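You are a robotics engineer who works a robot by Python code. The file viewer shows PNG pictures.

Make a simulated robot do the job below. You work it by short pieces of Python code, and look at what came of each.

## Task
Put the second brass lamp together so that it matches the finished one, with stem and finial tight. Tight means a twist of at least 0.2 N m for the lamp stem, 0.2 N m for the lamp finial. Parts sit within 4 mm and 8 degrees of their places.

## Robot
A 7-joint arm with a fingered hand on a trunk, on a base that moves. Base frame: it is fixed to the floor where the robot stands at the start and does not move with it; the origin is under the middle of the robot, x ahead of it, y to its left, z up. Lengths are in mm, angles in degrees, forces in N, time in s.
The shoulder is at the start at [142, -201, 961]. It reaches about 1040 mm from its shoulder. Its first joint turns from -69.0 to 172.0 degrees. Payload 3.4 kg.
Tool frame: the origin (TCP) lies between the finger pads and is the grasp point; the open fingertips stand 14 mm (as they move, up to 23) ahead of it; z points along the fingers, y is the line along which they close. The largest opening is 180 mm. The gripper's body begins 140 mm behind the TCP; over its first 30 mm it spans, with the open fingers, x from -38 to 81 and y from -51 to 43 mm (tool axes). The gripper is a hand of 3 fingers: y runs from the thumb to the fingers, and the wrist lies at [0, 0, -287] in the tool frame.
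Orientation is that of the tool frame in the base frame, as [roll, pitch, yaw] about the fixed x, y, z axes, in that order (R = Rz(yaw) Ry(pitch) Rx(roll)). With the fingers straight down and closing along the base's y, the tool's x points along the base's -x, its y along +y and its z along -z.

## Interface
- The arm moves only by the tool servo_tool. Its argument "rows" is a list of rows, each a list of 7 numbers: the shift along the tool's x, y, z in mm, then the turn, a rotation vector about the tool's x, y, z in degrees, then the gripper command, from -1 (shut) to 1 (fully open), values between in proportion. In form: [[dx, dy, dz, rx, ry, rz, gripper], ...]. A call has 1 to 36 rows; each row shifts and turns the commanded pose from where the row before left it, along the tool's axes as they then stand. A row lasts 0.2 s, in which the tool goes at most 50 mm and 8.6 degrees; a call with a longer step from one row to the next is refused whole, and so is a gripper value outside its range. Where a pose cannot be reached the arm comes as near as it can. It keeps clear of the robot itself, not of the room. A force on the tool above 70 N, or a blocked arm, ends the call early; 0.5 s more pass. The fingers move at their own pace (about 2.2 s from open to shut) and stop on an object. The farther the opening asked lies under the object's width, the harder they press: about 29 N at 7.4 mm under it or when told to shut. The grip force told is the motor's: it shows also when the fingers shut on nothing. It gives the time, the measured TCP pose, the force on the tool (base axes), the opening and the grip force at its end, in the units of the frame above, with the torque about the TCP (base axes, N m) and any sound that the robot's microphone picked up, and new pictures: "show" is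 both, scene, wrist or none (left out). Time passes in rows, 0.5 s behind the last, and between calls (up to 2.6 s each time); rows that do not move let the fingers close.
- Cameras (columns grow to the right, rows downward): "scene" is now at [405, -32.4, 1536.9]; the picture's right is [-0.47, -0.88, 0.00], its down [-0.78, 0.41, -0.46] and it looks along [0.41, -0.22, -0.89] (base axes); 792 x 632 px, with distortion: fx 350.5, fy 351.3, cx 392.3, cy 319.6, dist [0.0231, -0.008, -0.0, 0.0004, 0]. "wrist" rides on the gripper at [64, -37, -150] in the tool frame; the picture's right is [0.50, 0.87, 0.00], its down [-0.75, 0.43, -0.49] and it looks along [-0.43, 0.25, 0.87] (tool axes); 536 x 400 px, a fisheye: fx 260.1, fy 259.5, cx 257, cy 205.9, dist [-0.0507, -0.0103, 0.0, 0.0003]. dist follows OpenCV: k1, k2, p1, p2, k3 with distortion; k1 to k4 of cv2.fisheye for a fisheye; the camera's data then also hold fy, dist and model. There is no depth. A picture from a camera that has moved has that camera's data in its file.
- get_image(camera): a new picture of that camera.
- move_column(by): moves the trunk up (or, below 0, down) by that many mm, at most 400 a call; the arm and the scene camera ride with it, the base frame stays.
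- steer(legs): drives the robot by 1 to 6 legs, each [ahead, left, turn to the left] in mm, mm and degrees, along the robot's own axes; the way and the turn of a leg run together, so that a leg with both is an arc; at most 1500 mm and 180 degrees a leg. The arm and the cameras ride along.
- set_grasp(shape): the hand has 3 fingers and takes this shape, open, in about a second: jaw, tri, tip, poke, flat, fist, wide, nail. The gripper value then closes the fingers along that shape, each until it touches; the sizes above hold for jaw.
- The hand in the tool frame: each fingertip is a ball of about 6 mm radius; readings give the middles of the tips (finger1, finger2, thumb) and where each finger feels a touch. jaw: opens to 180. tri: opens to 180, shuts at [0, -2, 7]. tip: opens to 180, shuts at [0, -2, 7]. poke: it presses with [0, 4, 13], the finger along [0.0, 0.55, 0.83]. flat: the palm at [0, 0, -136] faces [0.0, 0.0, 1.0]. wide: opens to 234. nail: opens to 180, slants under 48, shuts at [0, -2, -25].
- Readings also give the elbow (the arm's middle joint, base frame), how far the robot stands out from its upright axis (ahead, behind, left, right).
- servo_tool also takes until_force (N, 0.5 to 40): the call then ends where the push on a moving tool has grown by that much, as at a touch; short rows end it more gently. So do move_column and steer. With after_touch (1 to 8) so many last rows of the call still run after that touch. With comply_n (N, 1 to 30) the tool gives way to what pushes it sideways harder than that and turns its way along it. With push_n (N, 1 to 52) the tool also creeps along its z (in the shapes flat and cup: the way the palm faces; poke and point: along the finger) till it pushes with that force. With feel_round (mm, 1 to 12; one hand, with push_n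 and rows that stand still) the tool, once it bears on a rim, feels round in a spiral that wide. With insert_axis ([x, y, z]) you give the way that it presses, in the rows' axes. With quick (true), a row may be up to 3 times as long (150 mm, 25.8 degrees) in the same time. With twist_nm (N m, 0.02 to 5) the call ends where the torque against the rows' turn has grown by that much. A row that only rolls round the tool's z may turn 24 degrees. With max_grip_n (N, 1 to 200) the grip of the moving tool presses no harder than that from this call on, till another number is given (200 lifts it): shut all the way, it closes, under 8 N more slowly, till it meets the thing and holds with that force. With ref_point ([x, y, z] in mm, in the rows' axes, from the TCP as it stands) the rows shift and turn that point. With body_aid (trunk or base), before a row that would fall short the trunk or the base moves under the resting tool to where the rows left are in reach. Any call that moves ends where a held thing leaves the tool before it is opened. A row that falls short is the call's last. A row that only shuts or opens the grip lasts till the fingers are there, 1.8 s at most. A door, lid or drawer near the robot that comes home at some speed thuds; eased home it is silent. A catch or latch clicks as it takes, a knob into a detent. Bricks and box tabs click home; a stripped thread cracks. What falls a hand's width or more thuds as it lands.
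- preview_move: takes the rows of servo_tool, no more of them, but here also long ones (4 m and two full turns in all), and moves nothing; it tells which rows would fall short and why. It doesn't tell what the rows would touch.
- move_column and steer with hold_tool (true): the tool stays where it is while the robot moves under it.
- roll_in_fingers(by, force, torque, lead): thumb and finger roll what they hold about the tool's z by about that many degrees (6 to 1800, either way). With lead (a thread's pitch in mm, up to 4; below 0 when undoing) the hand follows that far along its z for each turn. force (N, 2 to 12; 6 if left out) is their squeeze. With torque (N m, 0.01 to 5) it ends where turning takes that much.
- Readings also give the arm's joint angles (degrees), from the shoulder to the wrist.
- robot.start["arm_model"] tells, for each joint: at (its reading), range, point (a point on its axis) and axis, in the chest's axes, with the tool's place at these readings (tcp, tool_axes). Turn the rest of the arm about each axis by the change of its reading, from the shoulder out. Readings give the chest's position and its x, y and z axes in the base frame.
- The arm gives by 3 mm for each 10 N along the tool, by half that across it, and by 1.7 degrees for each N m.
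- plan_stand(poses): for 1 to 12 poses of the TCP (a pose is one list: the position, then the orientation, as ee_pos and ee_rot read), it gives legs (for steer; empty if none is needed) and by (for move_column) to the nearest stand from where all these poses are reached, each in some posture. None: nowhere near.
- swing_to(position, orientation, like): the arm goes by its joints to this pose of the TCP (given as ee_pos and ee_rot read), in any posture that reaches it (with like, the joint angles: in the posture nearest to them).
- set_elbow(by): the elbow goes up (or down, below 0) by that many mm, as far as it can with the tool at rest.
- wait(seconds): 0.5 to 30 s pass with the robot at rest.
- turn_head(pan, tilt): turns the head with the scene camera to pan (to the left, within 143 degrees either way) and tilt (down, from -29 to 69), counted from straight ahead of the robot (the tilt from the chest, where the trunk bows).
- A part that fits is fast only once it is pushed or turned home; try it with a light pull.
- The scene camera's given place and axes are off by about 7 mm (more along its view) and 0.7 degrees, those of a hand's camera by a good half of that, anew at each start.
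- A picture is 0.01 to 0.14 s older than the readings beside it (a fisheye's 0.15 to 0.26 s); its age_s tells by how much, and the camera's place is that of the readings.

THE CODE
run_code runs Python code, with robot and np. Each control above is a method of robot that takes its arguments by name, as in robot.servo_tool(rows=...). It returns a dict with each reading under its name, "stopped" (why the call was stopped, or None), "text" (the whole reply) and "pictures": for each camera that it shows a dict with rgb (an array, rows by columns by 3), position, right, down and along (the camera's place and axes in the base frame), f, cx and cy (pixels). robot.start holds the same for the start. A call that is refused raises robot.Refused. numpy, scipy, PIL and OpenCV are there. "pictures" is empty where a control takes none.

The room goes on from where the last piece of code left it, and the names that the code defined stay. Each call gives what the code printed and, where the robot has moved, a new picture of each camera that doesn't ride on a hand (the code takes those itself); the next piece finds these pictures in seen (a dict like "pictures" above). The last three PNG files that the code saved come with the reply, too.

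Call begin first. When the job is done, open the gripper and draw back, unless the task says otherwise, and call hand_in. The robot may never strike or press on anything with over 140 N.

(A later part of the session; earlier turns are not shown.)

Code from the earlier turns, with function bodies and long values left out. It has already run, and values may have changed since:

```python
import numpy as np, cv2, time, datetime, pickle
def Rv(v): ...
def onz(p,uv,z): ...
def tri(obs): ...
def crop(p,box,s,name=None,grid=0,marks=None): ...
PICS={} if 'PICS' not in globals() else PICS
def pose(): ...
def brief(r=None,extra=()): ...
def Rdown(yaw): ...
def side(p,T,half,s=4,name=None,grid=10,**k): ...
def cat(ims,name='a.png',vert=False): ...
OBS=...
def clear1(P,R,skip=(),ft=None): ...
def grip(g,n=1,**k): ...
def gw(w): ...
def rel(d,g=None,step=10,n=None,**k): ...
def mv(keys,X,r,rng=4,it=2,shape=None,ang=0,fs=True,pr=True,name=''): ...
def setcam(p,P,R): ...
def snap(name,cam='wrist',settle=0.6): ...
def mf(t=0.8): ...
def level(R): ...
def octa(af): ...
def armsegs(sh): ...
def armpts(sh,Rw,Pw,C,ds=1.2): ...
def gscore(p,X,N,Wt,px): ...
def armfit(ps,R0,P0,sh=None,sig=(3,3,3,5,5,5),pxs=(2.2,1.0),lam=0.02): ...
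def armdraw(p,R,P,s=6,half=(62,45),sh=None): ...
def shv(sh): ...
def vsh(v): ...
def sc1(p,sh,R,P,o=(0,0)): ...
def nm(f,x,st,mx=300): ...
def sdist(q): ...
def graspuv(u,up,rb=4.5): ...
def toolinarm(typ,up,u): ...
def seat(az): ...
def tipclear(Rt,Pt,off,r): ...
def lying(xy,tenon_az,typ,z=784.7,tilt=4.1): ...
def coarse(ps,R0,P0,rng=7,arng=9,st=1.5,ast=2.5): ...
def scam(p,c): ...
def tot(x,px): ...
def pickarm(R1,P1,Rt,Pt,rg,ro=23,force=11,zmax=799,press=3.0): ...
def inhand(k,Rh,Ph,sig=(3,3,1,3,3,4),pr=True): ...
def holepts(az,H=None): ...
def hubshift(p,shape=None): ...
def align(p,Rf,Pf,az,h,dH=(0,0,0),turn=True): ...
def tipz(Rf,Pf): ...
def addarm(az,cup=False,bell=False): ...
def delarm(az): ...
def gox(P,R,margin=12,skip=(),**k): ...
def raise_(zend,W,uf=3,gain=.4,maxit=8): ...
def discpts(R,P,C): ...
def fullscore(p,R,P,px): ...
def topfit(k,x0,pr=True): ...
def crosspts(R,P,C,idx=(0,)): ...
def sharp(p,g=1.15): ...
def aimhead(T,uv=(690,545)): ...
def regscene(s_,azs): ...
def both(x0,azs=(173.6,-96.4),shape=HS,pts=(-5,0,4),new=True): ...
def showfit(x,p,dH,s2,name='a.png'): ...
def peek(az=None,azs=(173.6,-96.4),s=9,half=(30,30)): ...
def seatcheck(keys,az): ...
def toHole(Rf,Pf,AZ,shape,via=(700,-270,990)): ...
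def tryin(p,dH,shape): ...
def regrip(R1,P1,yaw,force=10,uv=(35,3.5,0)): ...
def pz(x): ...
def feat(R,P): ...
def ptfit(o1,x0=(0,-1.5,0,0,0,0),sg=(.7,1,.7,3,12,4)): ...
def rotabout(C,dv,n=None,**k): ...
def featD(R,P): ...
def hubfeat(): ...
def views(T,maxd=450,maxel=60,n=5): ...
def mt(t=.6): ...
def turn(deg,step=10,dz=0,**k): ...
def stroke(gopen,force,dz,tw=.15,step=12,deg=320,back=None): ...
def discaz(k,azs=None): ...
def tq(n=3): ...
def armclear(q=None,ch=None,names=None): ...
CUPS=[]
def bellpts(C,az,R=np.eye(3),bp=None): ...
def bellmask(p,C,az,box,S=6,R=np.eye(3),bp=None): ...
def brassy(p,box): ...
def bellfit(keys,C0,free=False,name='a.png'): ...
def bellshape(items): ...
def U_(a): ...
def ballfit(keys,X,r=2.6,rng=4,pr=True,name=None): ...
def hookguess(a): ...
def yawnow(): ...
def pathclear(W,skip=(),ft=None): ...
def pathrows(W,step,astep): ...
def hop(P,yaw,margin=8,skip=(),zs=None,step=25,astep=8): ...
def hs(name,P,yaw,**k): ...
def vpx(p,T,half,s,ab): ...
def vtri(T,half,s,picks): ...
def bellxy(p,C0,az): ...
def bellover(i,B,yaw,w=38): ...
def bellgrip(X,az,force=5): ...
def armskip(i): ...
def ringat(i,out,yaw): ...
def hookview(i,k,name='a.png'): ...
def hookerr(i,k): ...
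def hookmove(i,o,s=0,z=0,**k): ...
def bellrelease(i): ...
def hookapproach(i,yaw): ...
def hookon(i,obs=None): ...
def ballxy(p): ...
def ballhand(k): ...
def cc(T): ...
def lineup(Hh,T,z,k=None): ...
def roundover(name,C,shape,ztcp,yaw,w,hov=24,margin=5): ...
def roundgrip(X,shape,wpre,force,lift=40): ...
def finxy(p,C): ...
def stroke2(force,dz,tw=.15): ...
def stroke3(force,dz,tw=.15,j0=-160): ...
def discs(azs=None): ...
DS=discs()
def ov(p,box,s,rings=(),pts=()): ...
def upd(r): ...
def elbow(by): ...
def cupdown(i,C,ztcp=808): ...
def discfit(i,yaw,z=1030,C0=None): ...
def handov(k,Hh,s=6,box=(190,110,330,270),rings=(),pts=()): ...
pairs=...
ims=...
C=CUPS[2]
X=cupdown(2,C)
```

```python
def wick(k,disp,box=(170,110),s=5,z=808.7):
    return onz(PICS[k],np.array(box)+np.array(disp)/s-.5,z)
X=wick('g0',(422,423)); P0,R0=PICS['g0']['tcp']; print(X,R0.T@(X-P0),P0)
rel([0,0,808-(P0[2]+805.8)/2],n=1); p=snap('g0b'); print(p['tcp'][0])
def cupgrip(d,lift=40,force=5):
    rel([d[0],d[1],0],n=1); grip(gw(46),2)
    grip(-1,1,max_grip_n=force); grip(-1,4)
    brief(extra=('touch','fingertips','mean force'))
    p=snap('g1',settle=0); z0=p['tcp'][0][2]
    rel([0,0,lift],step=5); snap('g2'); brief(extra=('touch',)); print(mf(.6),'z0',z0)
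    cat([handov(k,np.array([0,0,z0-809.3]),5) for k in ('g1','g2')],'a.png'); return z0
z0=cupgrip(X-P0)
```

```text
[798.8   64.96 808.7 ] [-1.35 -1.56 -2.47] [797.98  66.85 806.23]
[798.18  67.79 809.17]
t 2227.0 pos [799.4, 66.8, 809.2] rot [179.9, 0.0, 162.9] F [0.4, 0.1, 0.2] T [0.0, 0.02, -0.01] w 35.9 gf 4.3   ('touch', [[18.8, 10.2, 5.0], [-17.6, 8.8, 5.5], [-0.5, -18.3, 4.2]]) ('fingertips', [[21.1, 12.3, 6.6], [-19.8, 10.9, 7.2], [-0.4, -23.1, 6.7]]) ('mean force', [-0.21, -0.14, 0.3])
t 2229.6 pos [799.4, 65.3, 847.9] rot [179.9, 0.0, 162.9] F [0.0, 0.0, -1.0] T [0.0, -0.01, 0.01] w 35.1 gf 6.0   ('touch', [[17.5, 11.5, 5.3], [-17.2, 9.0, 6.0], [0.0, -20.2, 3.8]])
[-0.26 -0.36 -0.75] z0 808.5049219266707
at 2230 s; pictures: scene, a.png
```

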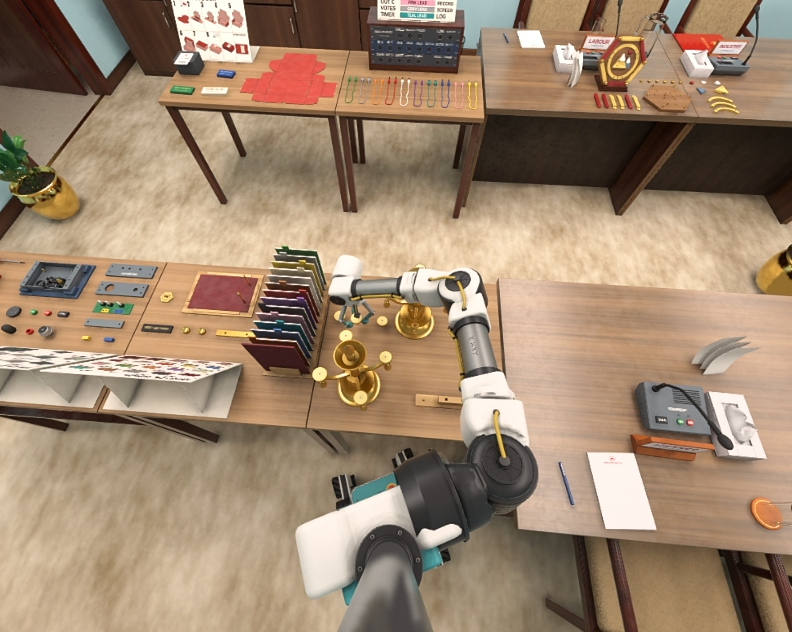

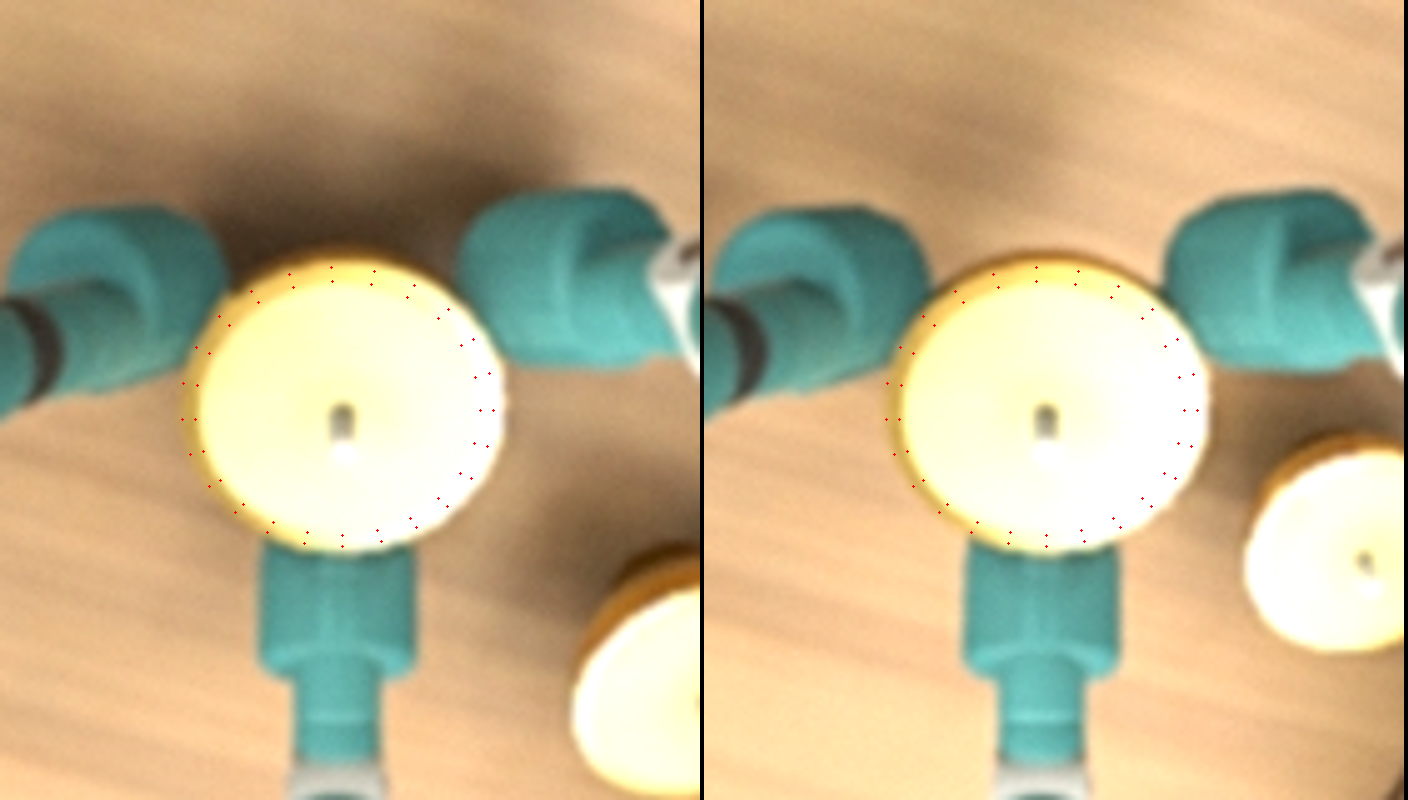

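```python
Hh=np.array([0.5,0.3,-0.8])
P,R=pose(); gox([P[0],P[1],1035],R,margin=6,skip=('cup2',)); OBS.pop('cup2',None)
for W_ in ([715,-60,1035],[690,-150,1035],[725,-250,1035]):
    gox(W_,Rdown(173),margin=10)
print(armclear()); brief(extra=('joint angles',))
D1=discfit(3,173)
brief(extra=('touch','joint angles')); print(armclear())
cat([handov('g2',Hh,5),handov('d1',Hh,5,rings=[(D1,10.5)],pts=[D1+[0,0,10],D1])],'a.png')
```

```text
(169.6, 'L2finial')
t 2236.7 pos [724.9, -250.0, 1034.2] rot [-179.7, 0.2, 173.5] F [0.2, 0.7, 0.1] T [-0.02, -0.02, -0.03] w 34.8 gf 4.6   ('joint angles', [99.5, 74.3, -105.5, 120.3, 88.2, -83.4, -19.3])
disc [ 802.94 -249.06  948.5 ] (np.float64(6.589053114255269), np.float64(1.0)) [ 815.54 -243.83 1032.33]
t 2239.0 pos [815.2, -243.8, 1032.0] rot [179.7, 0.0, 173.0] F [0.8, -0.9, 0.4] T [0.01, -0.04, 0.0] w 35.3 gf 5.1   ('touch', [[17.2, 10.5, 5.4], [-15.5, 8.5, 6.1], [-0.9, -19.0, 5.9]]) ('joint angles', [98.1, 64.4, -103.5, 101.1, 91.9, -82.9, -28.4])
(148.5, 'L2finial')
at 2239 s; pictures: scene, a.png
```

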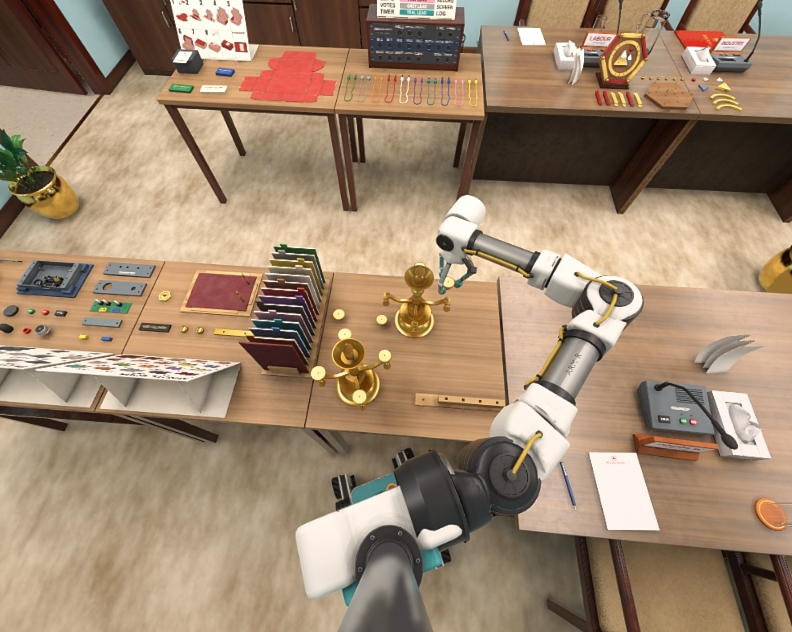

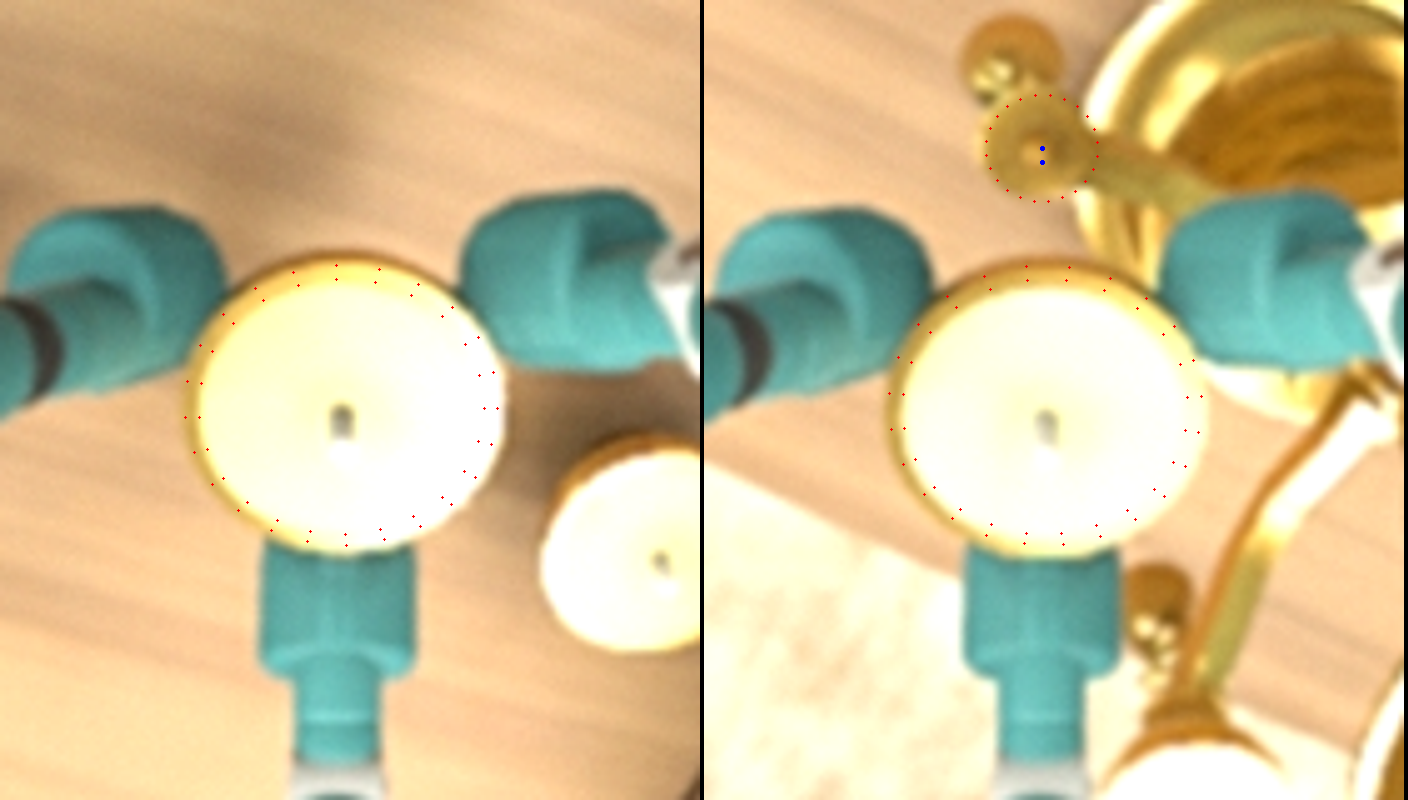

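```python
Dp=wick('d1',(332,153),box=(190,110),z=955); print(Dp,D1)
T=(0.6*Dp+0.4*D1)
def cupset(T,zend=974.5):
    lineup(Hh,T,992,'d1'); W=mf(.8); brief(); print('W',W)
    p=snap('d2',settle=0); zc=(pose()[0][2]+p['tcp'][0][2])/2
    r=rel([0,0,zend-zc],step=1.0,until_force=2.0); brief(extra=('touch',)); F=mf(.8); print('F',F-W, pose()[0],armclear())
    p=snap('d3',settle=0)
    cat([handov('d2',Hh,5),handov('d3',Hh,5)],'a.png')
cupset(T)
```

```text
[ 802.52 -250.44  955.  ] [ 802.94 -249.06  948.5 ]
t 2241.9 pos [802.8, -251.5, 991.1] rot [179.7, 0.0, 173.0] F [0.1, -0.9, -0.5] T [0.0, -0.02, -0.01] w 35.8 gf 4.6  
W [-0.28 -0.11 -0.55]
t 2245.7 pos [802.0, -251.1, 975.7] rot [179.7, 0.0, 173.0] F [-0.6, -0.6, 0.1] T [0.02, -0.01, 0.05] w 34.9 gf 4.9   ('touch', [[15.7, 9.8, 4.8], [-16.4, 9.1, 5.6], [0.4, -19.2, 3.0]])
F [0.49 0.29 0.77] [ 802.  -251.1  975.4] (102.0, 'L2finial')
at 2247 s; pictures: scene, a.png
```

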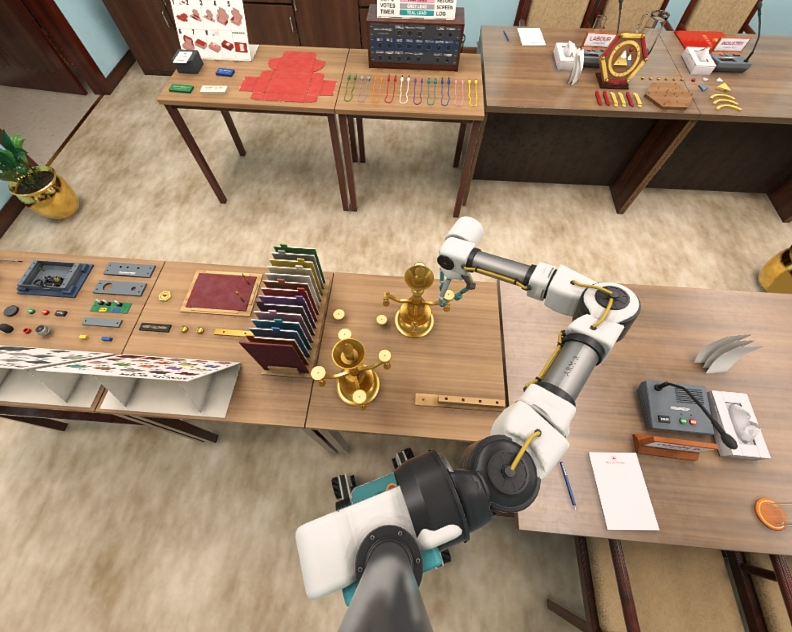

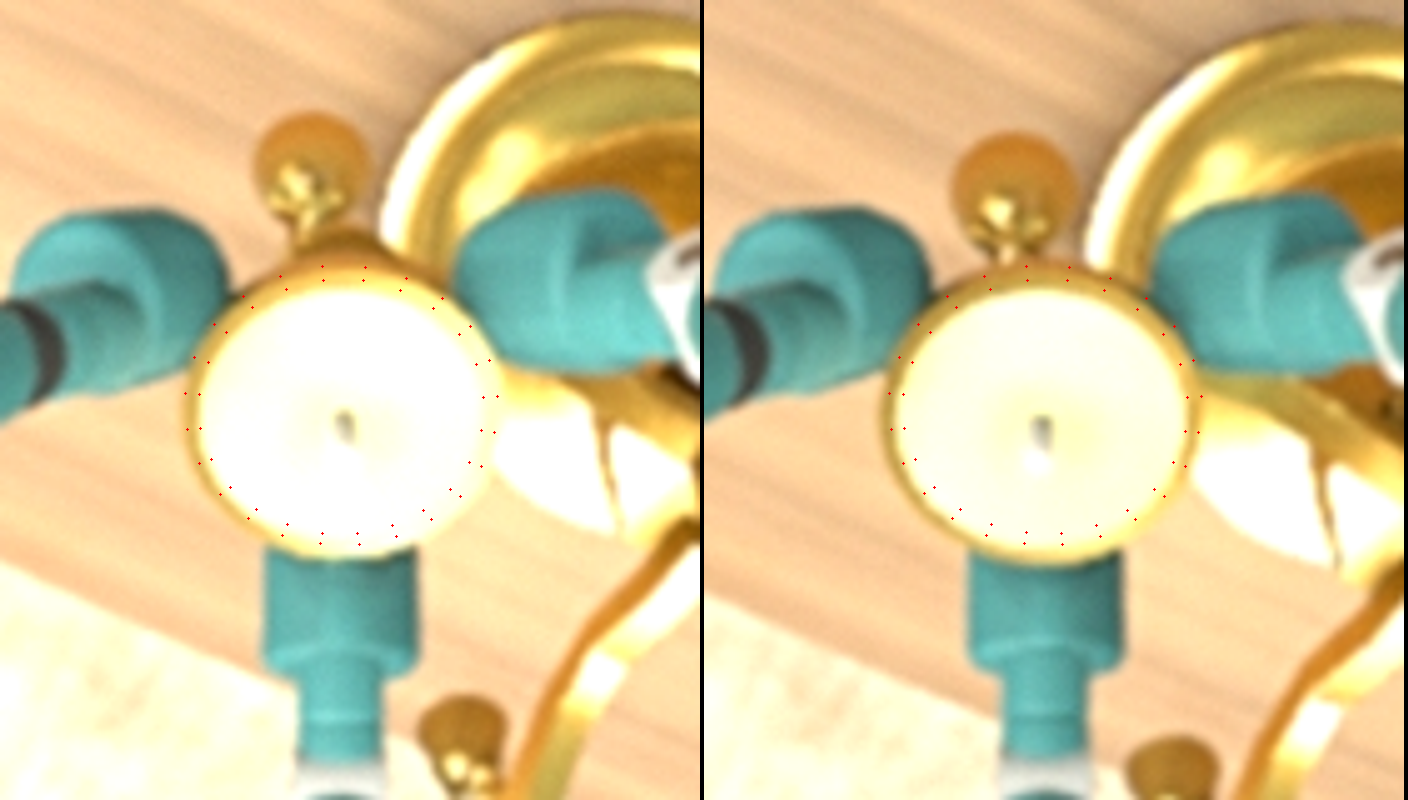

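```python
def cuprelease(i):
    grip(gw(54),3); brief(extra=('touch',)); p=snap('e0')
    r=rel([0,0,40],step=5,until_force=3); brief(extra=('touch',)); p=snap('e1')
    cat([crop(sharp(PICS[k]),(190,110,330,300),4.5) for k in ('e0','e1')],'a.png')
cuprelease(3)
OBS['L2cup3']=(802,-250.7,22,945,990)
```

```text
t 2248.1 pos [802.1, -251.3, 975.3] rot [179.7, 0.0, 173.0] F [0.8, -0.5, -0.3] T [-0.01, -0.01, 0.01] w 54.3 gf 0.0   ('touch', None)
t 2250.8 pos [802.0, -250.1, 1013.4] rot [179.7, 0.0, 173.0] F [-0.2, 0.9, 0.4] T [-0.01, 0.0, 0.02] w 54.4 gf 0.0   ('touch', None)
at 2251 s; pictures: scene, a.png
```

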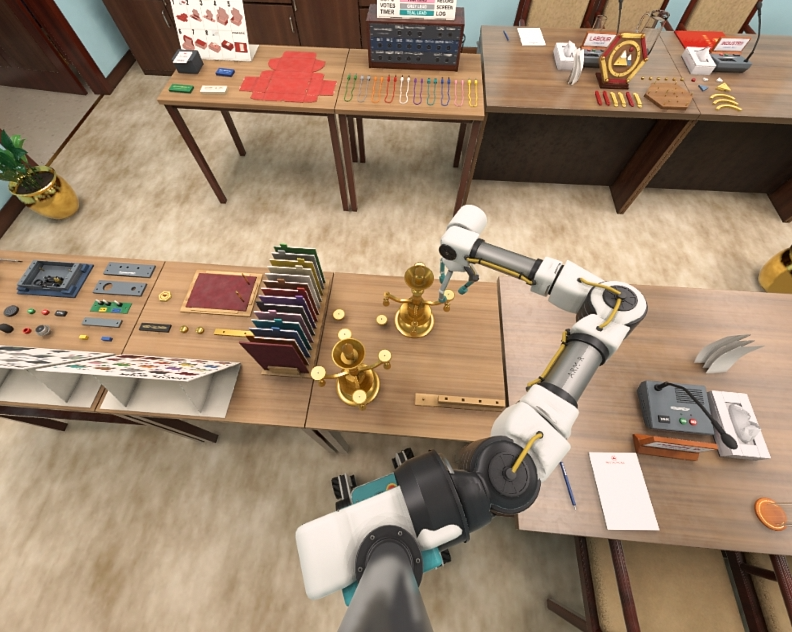

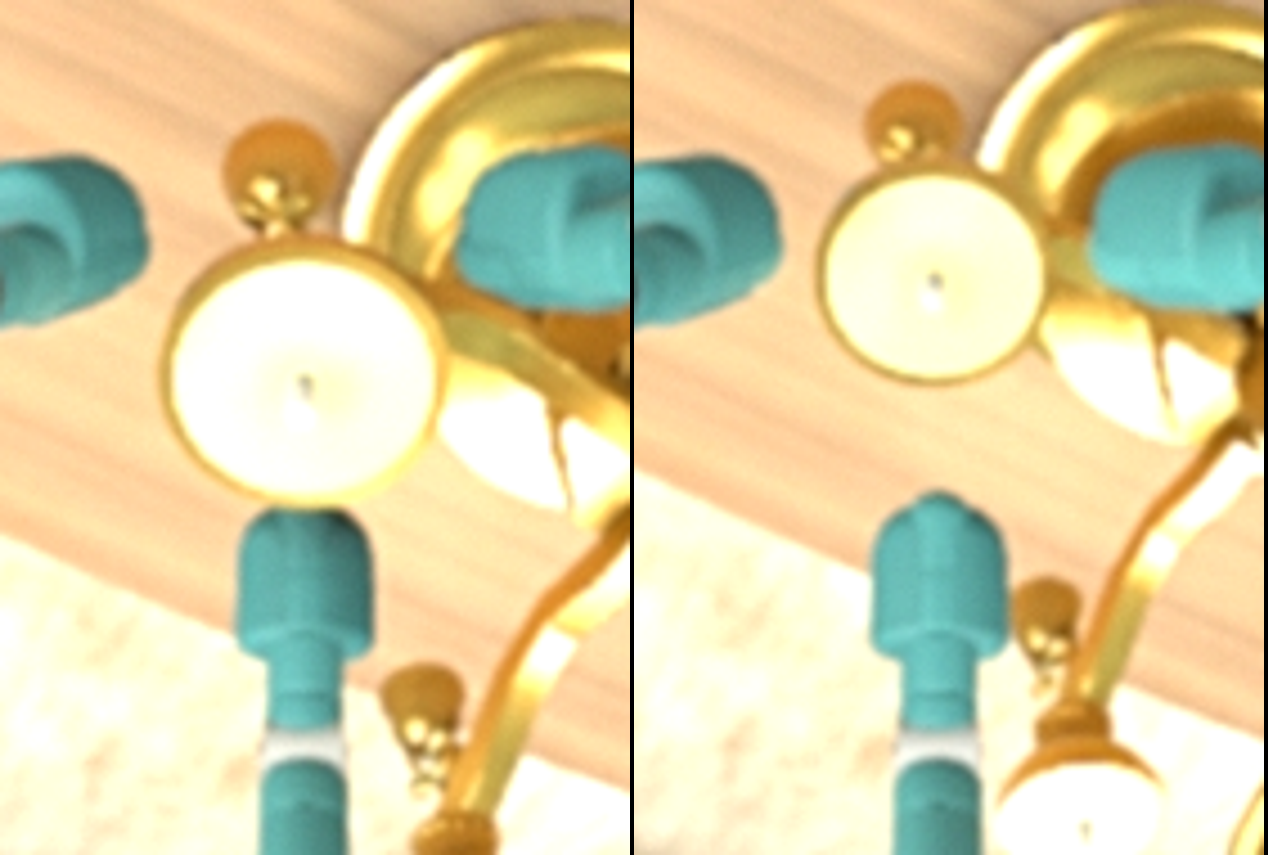

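```python
C=CUPS[0]; grip(gw(54),2)
print([(y,)+clear1([C[0],C[1],808],Rdown(y),skip=('cup0',)) for y in range(150,215,10)])
P,R=pose(); gox([P[0],P[1],1035],R,margin=5)
for W_ in ([725,-250,1035],[690,-150,1035],[715,-60,1035],[810,70,1035]):
    gox(W_,Rdown(176),margin=10)
for z in (1000,900,836):
    gox([C[0],C[1]-(12 if z>850 else 0),z],Rdown(176),skip=('cup0',),margin=10); brief(extra=('joint angles',)); ac=armclear(); print(ac)
    if ac[0]<15: raise Exception('arm')
level(Rdown(176)); p=snap('t')
crop(sharp(p),(0,0,536,400),2.4,'a.png')
```

```text
[(150, 12.0, 'fold7'), (160, 20.1, 'fold6'), (170, 28.7, 'fold6'), (180, 29.0, 'fold11'), (190, 19.8, 'fold10'), (200, 12.0, 'fold10'), (210, 6.7, 'fold10')]
t 2260.1 pos [831.8, 120.3, 1000.8] rot [180.0, 0.0, 176.4] F [0.6, -0.9, 0.1] T [0.0, 0.0, 0.04] w 54.4 gf 0.1   ('joint angles', [91.2, 17.7, -100.8, 70.9, 94.0, -80.4, -15.2])
(168.4, 'L1core')
t 2261.5 pos [833.1, 121.3, 901.3] rot [179.9, -0.2, 175.8] F [0.8, -1.0, 0.1] T [0.01, 0.03, 0.04] w 54.4 gf 0.0   ('joint angles', [82.2, 14.6, -102.6, 63.8, 89.3, -73.5, -17.3])
(104.1, 'L1core')
t 2262.6 pos [833.7, 131.1, 835.5] rot [179.9, -0.2, 175.8] F [-0.6, 0.5, 1.3] T [0.0, -0.04, -0.02] w 54.4 gf 0.0   ('joint angles', [76.9, 8.9, -104.3, 53.1, 88.9, -69.1, -21.4])
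(60.9, 'L1core')
at 2264 s; pictures: scene, a.png
```

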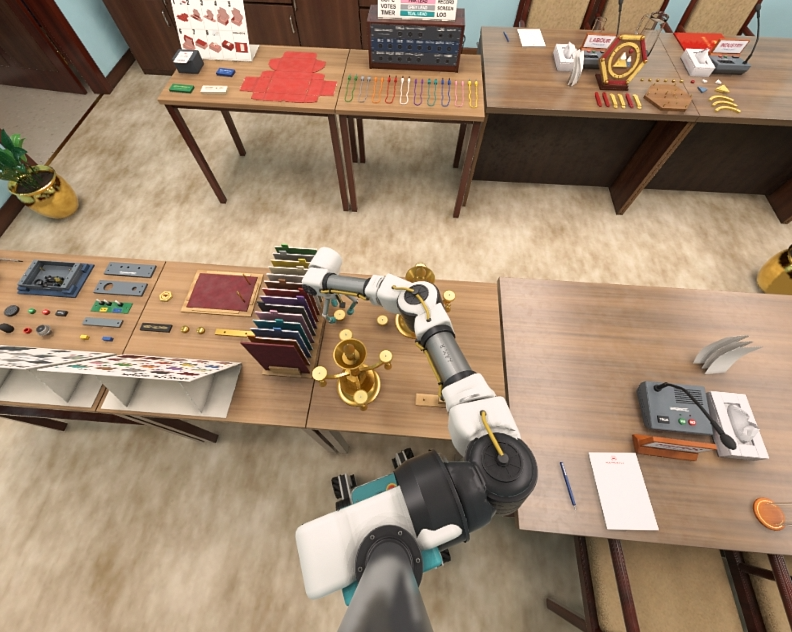

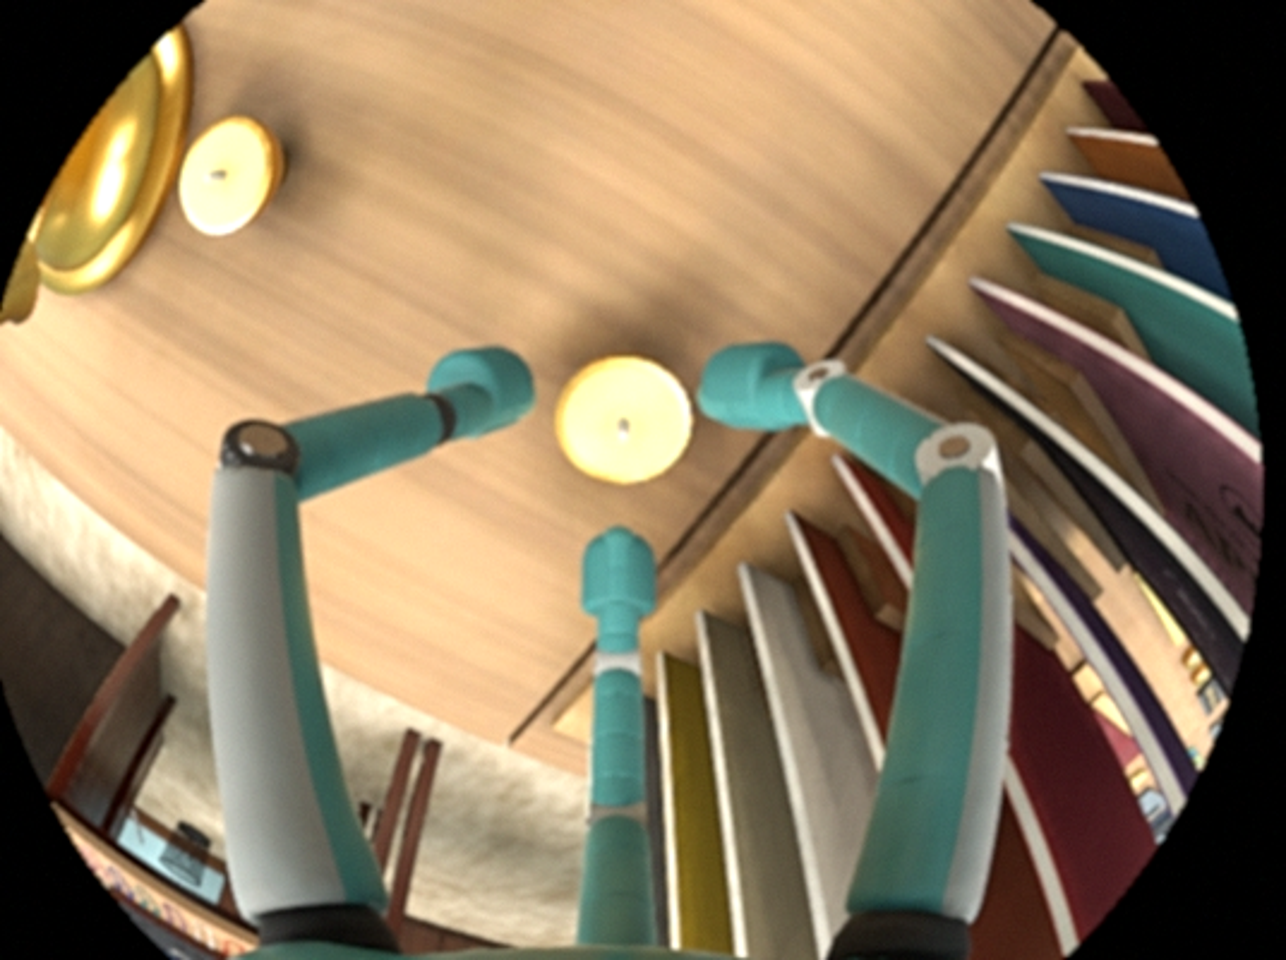

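```python
def cupdown2(X,ztcp=808.5):
    P,R=PICS['t']['tcp']; print(X,X-P)
    zc=(P[2]+pose()[0][2])/2
    rel([*(X-P)[:2],0],n=1); r=rel([0,0,ztcp-zc],step=3,until_force=2.2); brief(extra=('touch','joint angles')); print(armclear())
    if r['stopped']: raise Exception('stop')
    p=snap('g0'); P,R=p['tcp']; print(P); cat([ov(p,(170,110,350,290),5,[([P[0],P[1],809.3],20.5)],[[P[0],P[1],808.7]])],'a.png')
X=wick('t',(623,424),box=(0,0),s=2.4); cupdown2(X)
```

```text
[834.65 132.34 808.7 ] [ -0.63   1.25 -26.37]
t 2266.4 pos [833.5, 133.4, 809.0] rot [179.8, 0.2, 176.4] F [-0.5, -0.1, -0.2] T [-0.03, -0.01, 0.01] w 54.4 gf 0.0   ('touch', None) ('joint angles', [74.2, 6.6, -104.2, 48.4, 87.7, -67.3, -23.7])
(41.6, 'L1core')
[834.07 133.34 808.53]
at 2267 s; pictures: scene, a.png
```

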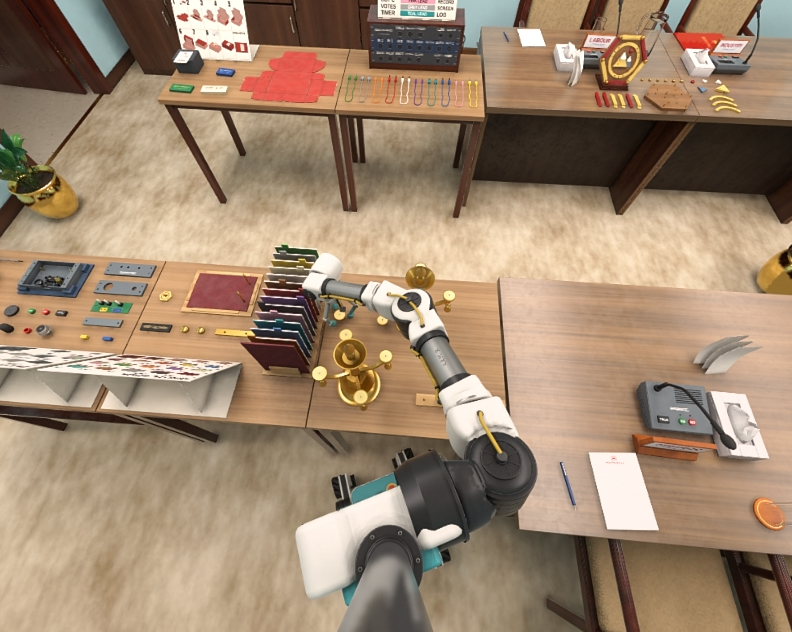

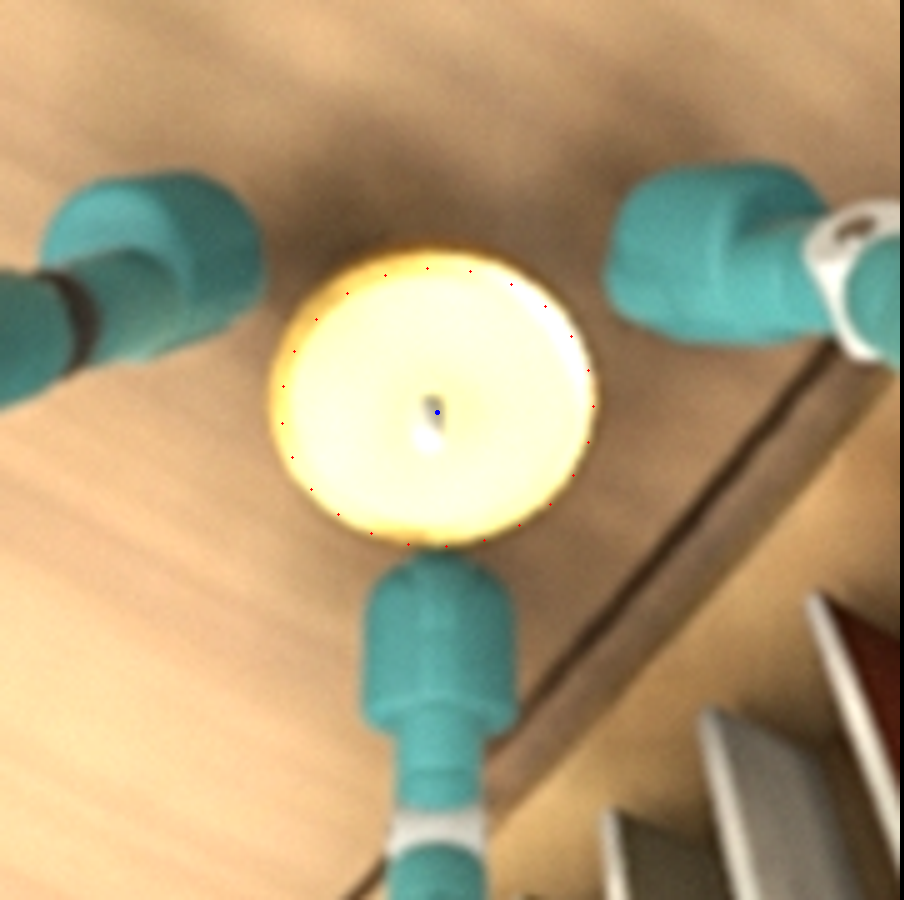

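```python
X=wick('g0',(432,405)); P0,R0=PICS['g0']['tcp']; print(X-P0)
z0=cupgrip(X-P0)
```

```text
[-0.66 -1.16  0.17]
t 2270.2 pos [833.4, 132.7, 807.9] rot [179.8, 0.2, 176.5] F [0.0, 0.0, -0.3] T [-0.01, -0.03, 0.0] w 38.2 gf 2.9   ('touch', [[16.0, 9.4, 4.6], [-17.7, 8.6, 5.0], [-0.6, -21.1, 3.3]]) ('fingertips', [[19.4, 10.7, 7.0], [-20.6, 11.4, 7.4], [-0.5, -24.3, 7.1]]) ('mean force', [0.27, -0.11, 0.18])
t 2273.1 pos [832.1, 132.9, 848.1] rot [179.8, 0.2, 176.5] F [-0.2, 0.5, -0.1] T [-0.02, 0.0, 0.02] w 36.9 gf 5.0   ('touch', [[16.7, 8.2, 6.2], [-17.0, 8.8, 4.9], [-0.1, -21.8, 3.8]])
[ 0.27  0.02 -0.92] z0 807.7323038882489
at 2274 s; pictures: scene, a.png
```

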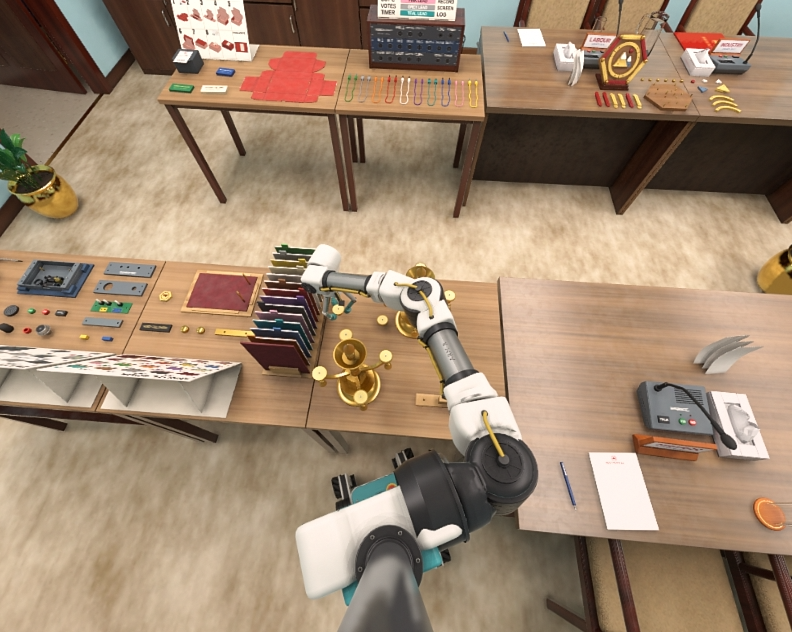

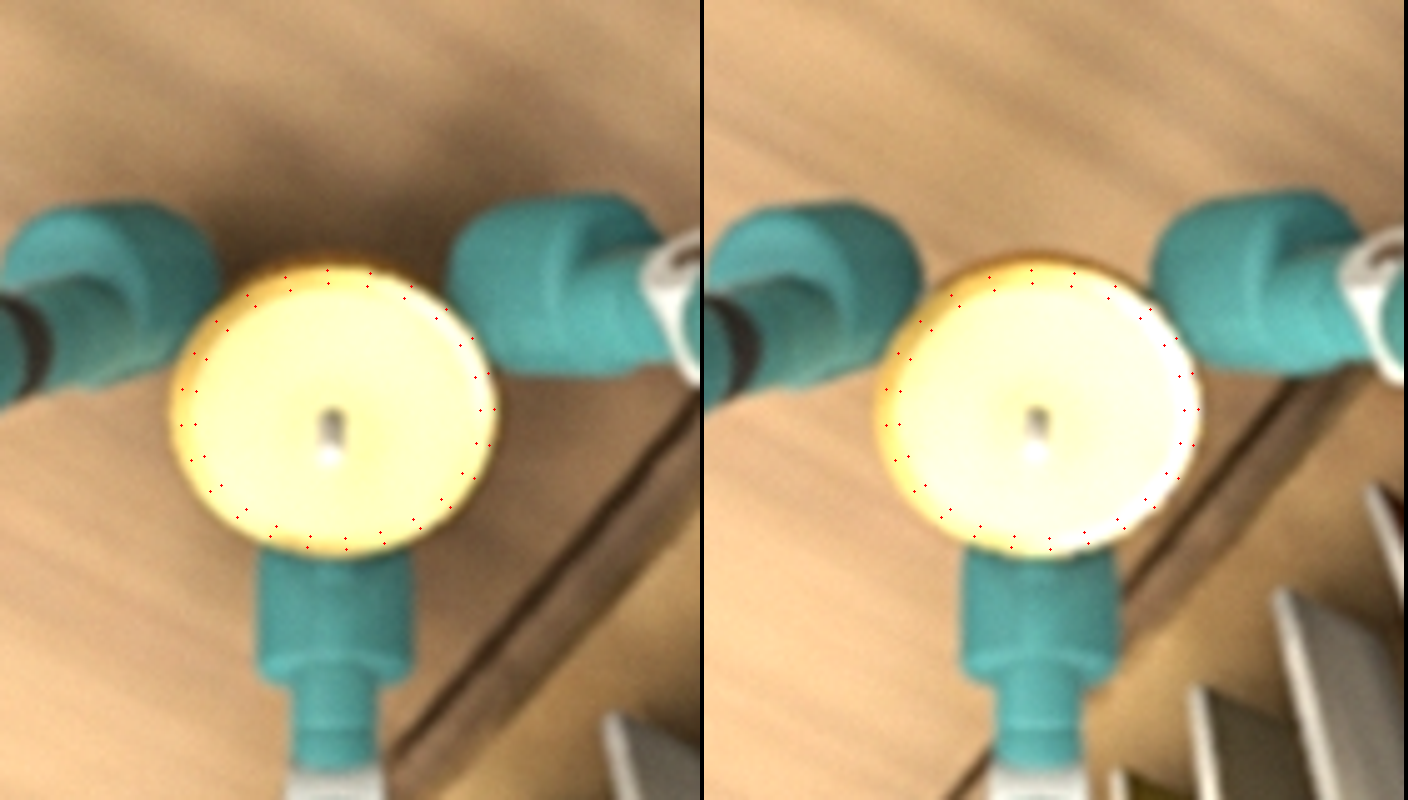

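```python
Hh=np.array([-0.3,-0.5,-1.3]); OBS.pop('cup0',None)
P,R=pose(); gox([820,85,870],R,margin=10); gox([815,70,1035],R,margin=10)
gox([715,-60,1035],Rdown(203),margin=10); print(armclear())
D1=discfit(2,203)
brief(extra=('touch','joint angles')); print(armclear())
cat([handov('g2',Hh,5),handov('d1',Hh,5,rings=[(D1,10.5)],pts=[D1+[0,0,10],D1])],'a.png')
```

```text
(170.8, 'L2finial')
disc [ 714.46 -136.13  948.5 ] (np.float64(7.435291217433082), np.float64(1.0)) [ 722.51 -127.24 1030.86]
t 2280.6 pos [721.6, -128.0, 1031.1] rot [-179.8, 0.3, -157.4] F [0.3, 0.5, -0.2] T [0.03, 0.0, -0.02] w 36.9 gf 4.9   ('touch', [[15.6, 9.4, 6.0], [-17.2, 8.9, 5.6], [-1.0, -20.2, 5.2]]) ('joint angles', [98.6, 59.5, -104.5, 119.2, 89.6, -81.8, -35.0])
(148.2, 'L2finial')
at 2281 s; pictures: scene, a.png
```

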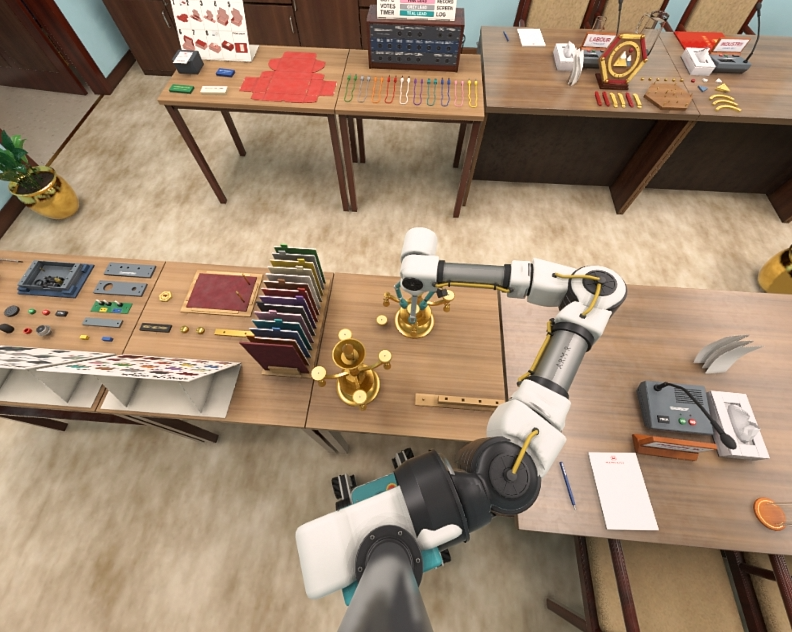

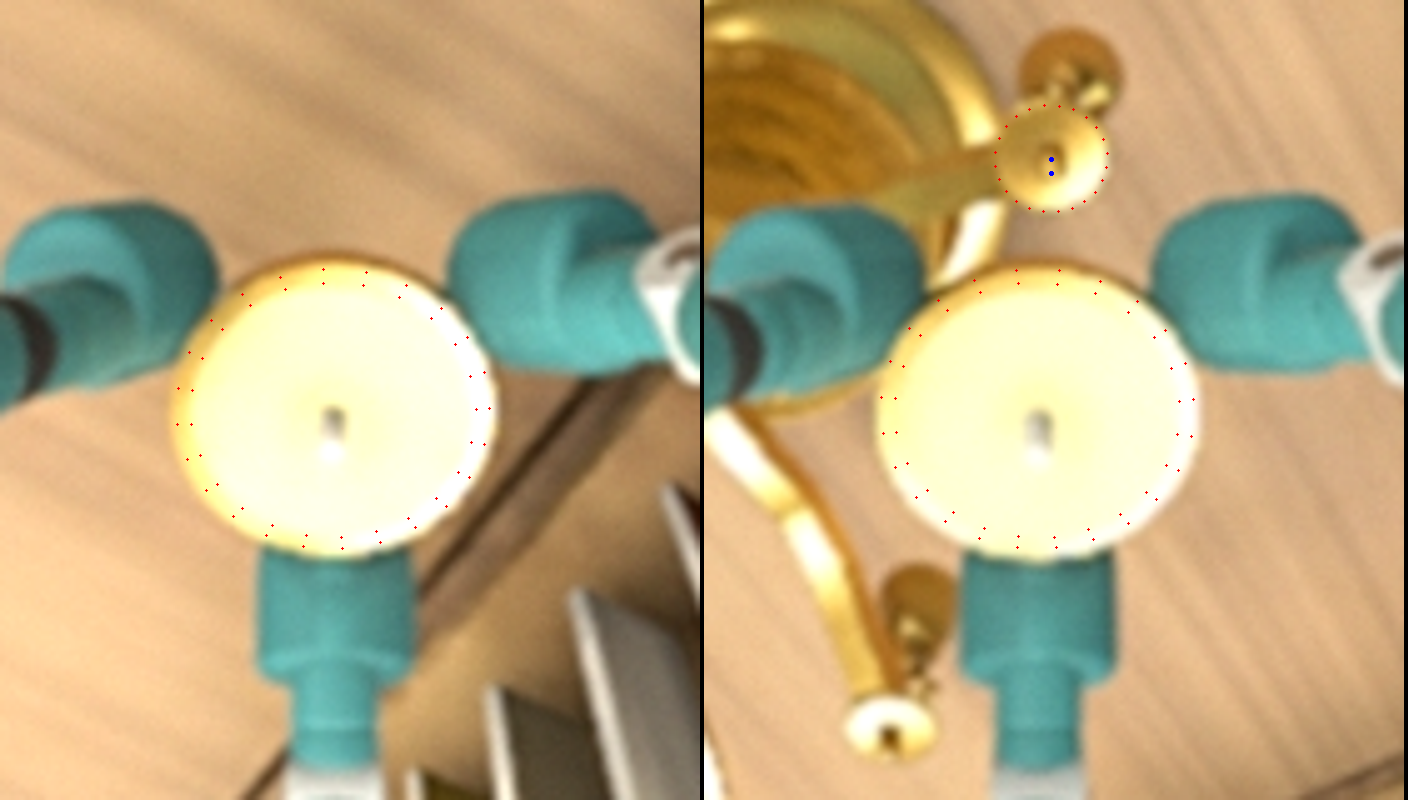

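```python
cupset(D1,zend=974.5)
```

```text
t 2283.6 pos [713.8, -135.1, 992.9] rot [-179.8, 0.3, -157.4] F [0.3, 0.0, -0.3] T [0.02, 0.03, 0.0] w 37.3 gf 5.1  
W [-0.15 -0.12 -0.79]
t 2287.8 pos [714.2, -136.0, 974.9] rot [-179.8, 0.3, -157.4] F [-0.8, 0.3, 0.0] T [-0.01, 0.02, 0.04] w 35.1 gf 5.1   ('touch', [[15.3, 9.3, 5.1], [-16.4, 9.7, 4.9], [-0.1, -19.1, 5.2]])
F [-1.18  0.37  1.55] [ 714.3 -136.   974.7] (101.0, 'L2finial')
at 2289 s; pictures: scene, a.png
```

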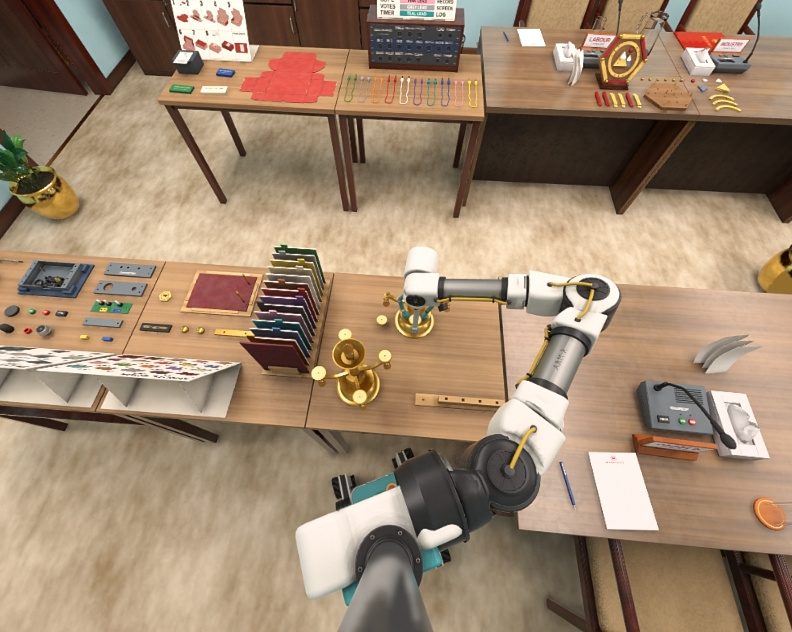

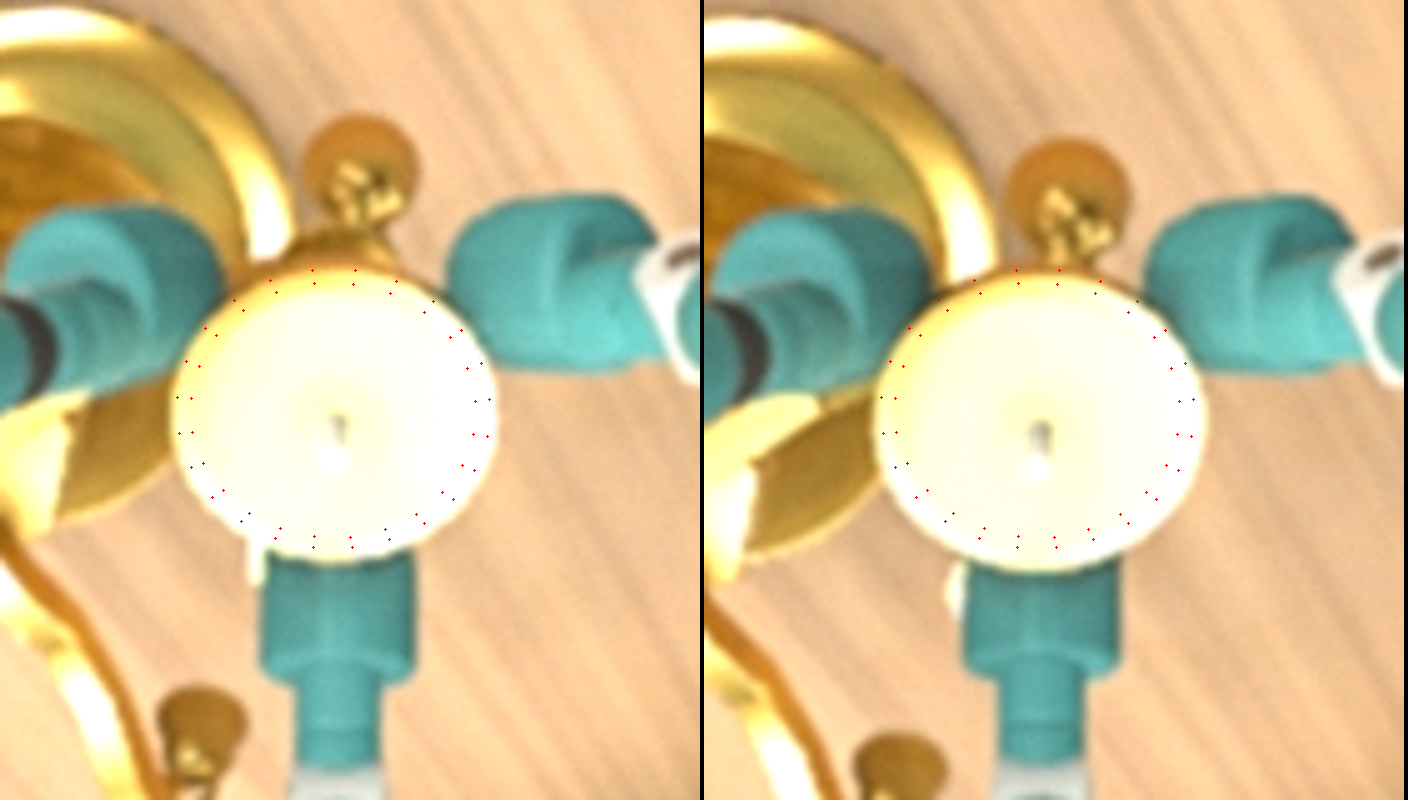

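```python
cuprelease(2)
OBS['L2cup2']=(714.3,-136.2,22,945,990)
C=CUPS[3]
print(C, DS[1], OBS['hung1'])
res=[]
for tilt in (0,6,9,12,15,18):
    best=[]
    for az in range(90,200,15):
        Z=Rv(np.cross([0,0,1.],U_(az))*tilt)
        for yaw in range(0,290,10):
            R=Z@Rdown(yaw); P=np.array([C[0],C[1],801.5])-R@[0,0,7]
            best.append((clear1(P,R,skip=('cup3',)),az,yaw))
    best.sort(reverse=True); print(tilt,best[:4])
```

```text
t 2290.1 pos [714.7, -136.6, 972.0] rot [-179.8, 0.3, -157.4] F [0.5, 0.4, -0.3] T [0.01, -0.02, -0.02] w 52.4 gf 0.0   ('touch', None)
t 2292.8 pos [714.3, -137.0, 1014.8] rot [-179.9, 0.3, -157.4] F [0.9, -0.6, 0.3] T [-0.03, -0.01, 0.01] w 52.4 gf 0.1   ('touch', None)
[807.2 -27.8 809.3] [825.67 -50.93 947.8 ] (np.float64(829.3022581732782), np.float64(-44.37693511417152), 13, 884, 926)
0 [((-21.6, 'arm83_8'), 195, 280), ((-21.6, 'arm83_8'), 195, 270), ((-21.6, 'arm83_8'), 195, 260), ((-21.6, 'arm83_8'), 195, 250)]
6 [((-6.5, 'arm83_8'), 135, 280), ((-6.5, 'arm83_8'), 135, 270), ((-6.5, 'arm83_8'), 135, 260), ((-6.5, 'arm83_8'), 135, 250)]
9 [((1.5, 'arm83_8'), 135, 260), ((1.5, 'arm83_8'), 135, 140), ((1.5, 'arm83_8'), 135, 30), ((1.5, 'arm83_8'), 135, 20)]
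12 [((9.1, 'L2foot'), 120, 20), ((8.5, 'arm83_8'), 105, 20), ((7.6, 'L2foot'), 105, 140), ((7.3, 'L2foot'), 120, 140)]
15 [((14.2, 'arm83_8'), 90, 130), ((14.2, 'arm83_8'), 90, 10), ((11.2, 'hung1'), 105, 130), ((11.1, 'hung1'), 105, 10)]
18 [((16.7, 'L2foot'), 90, 10), ((14.9, 'L2foot'), 90, 130), ((14.8, 'hung1'), 105, 10), ((14.5, 'L2foot'), 105, 130)]
at 2293 s; pictures: scene, a.png
```

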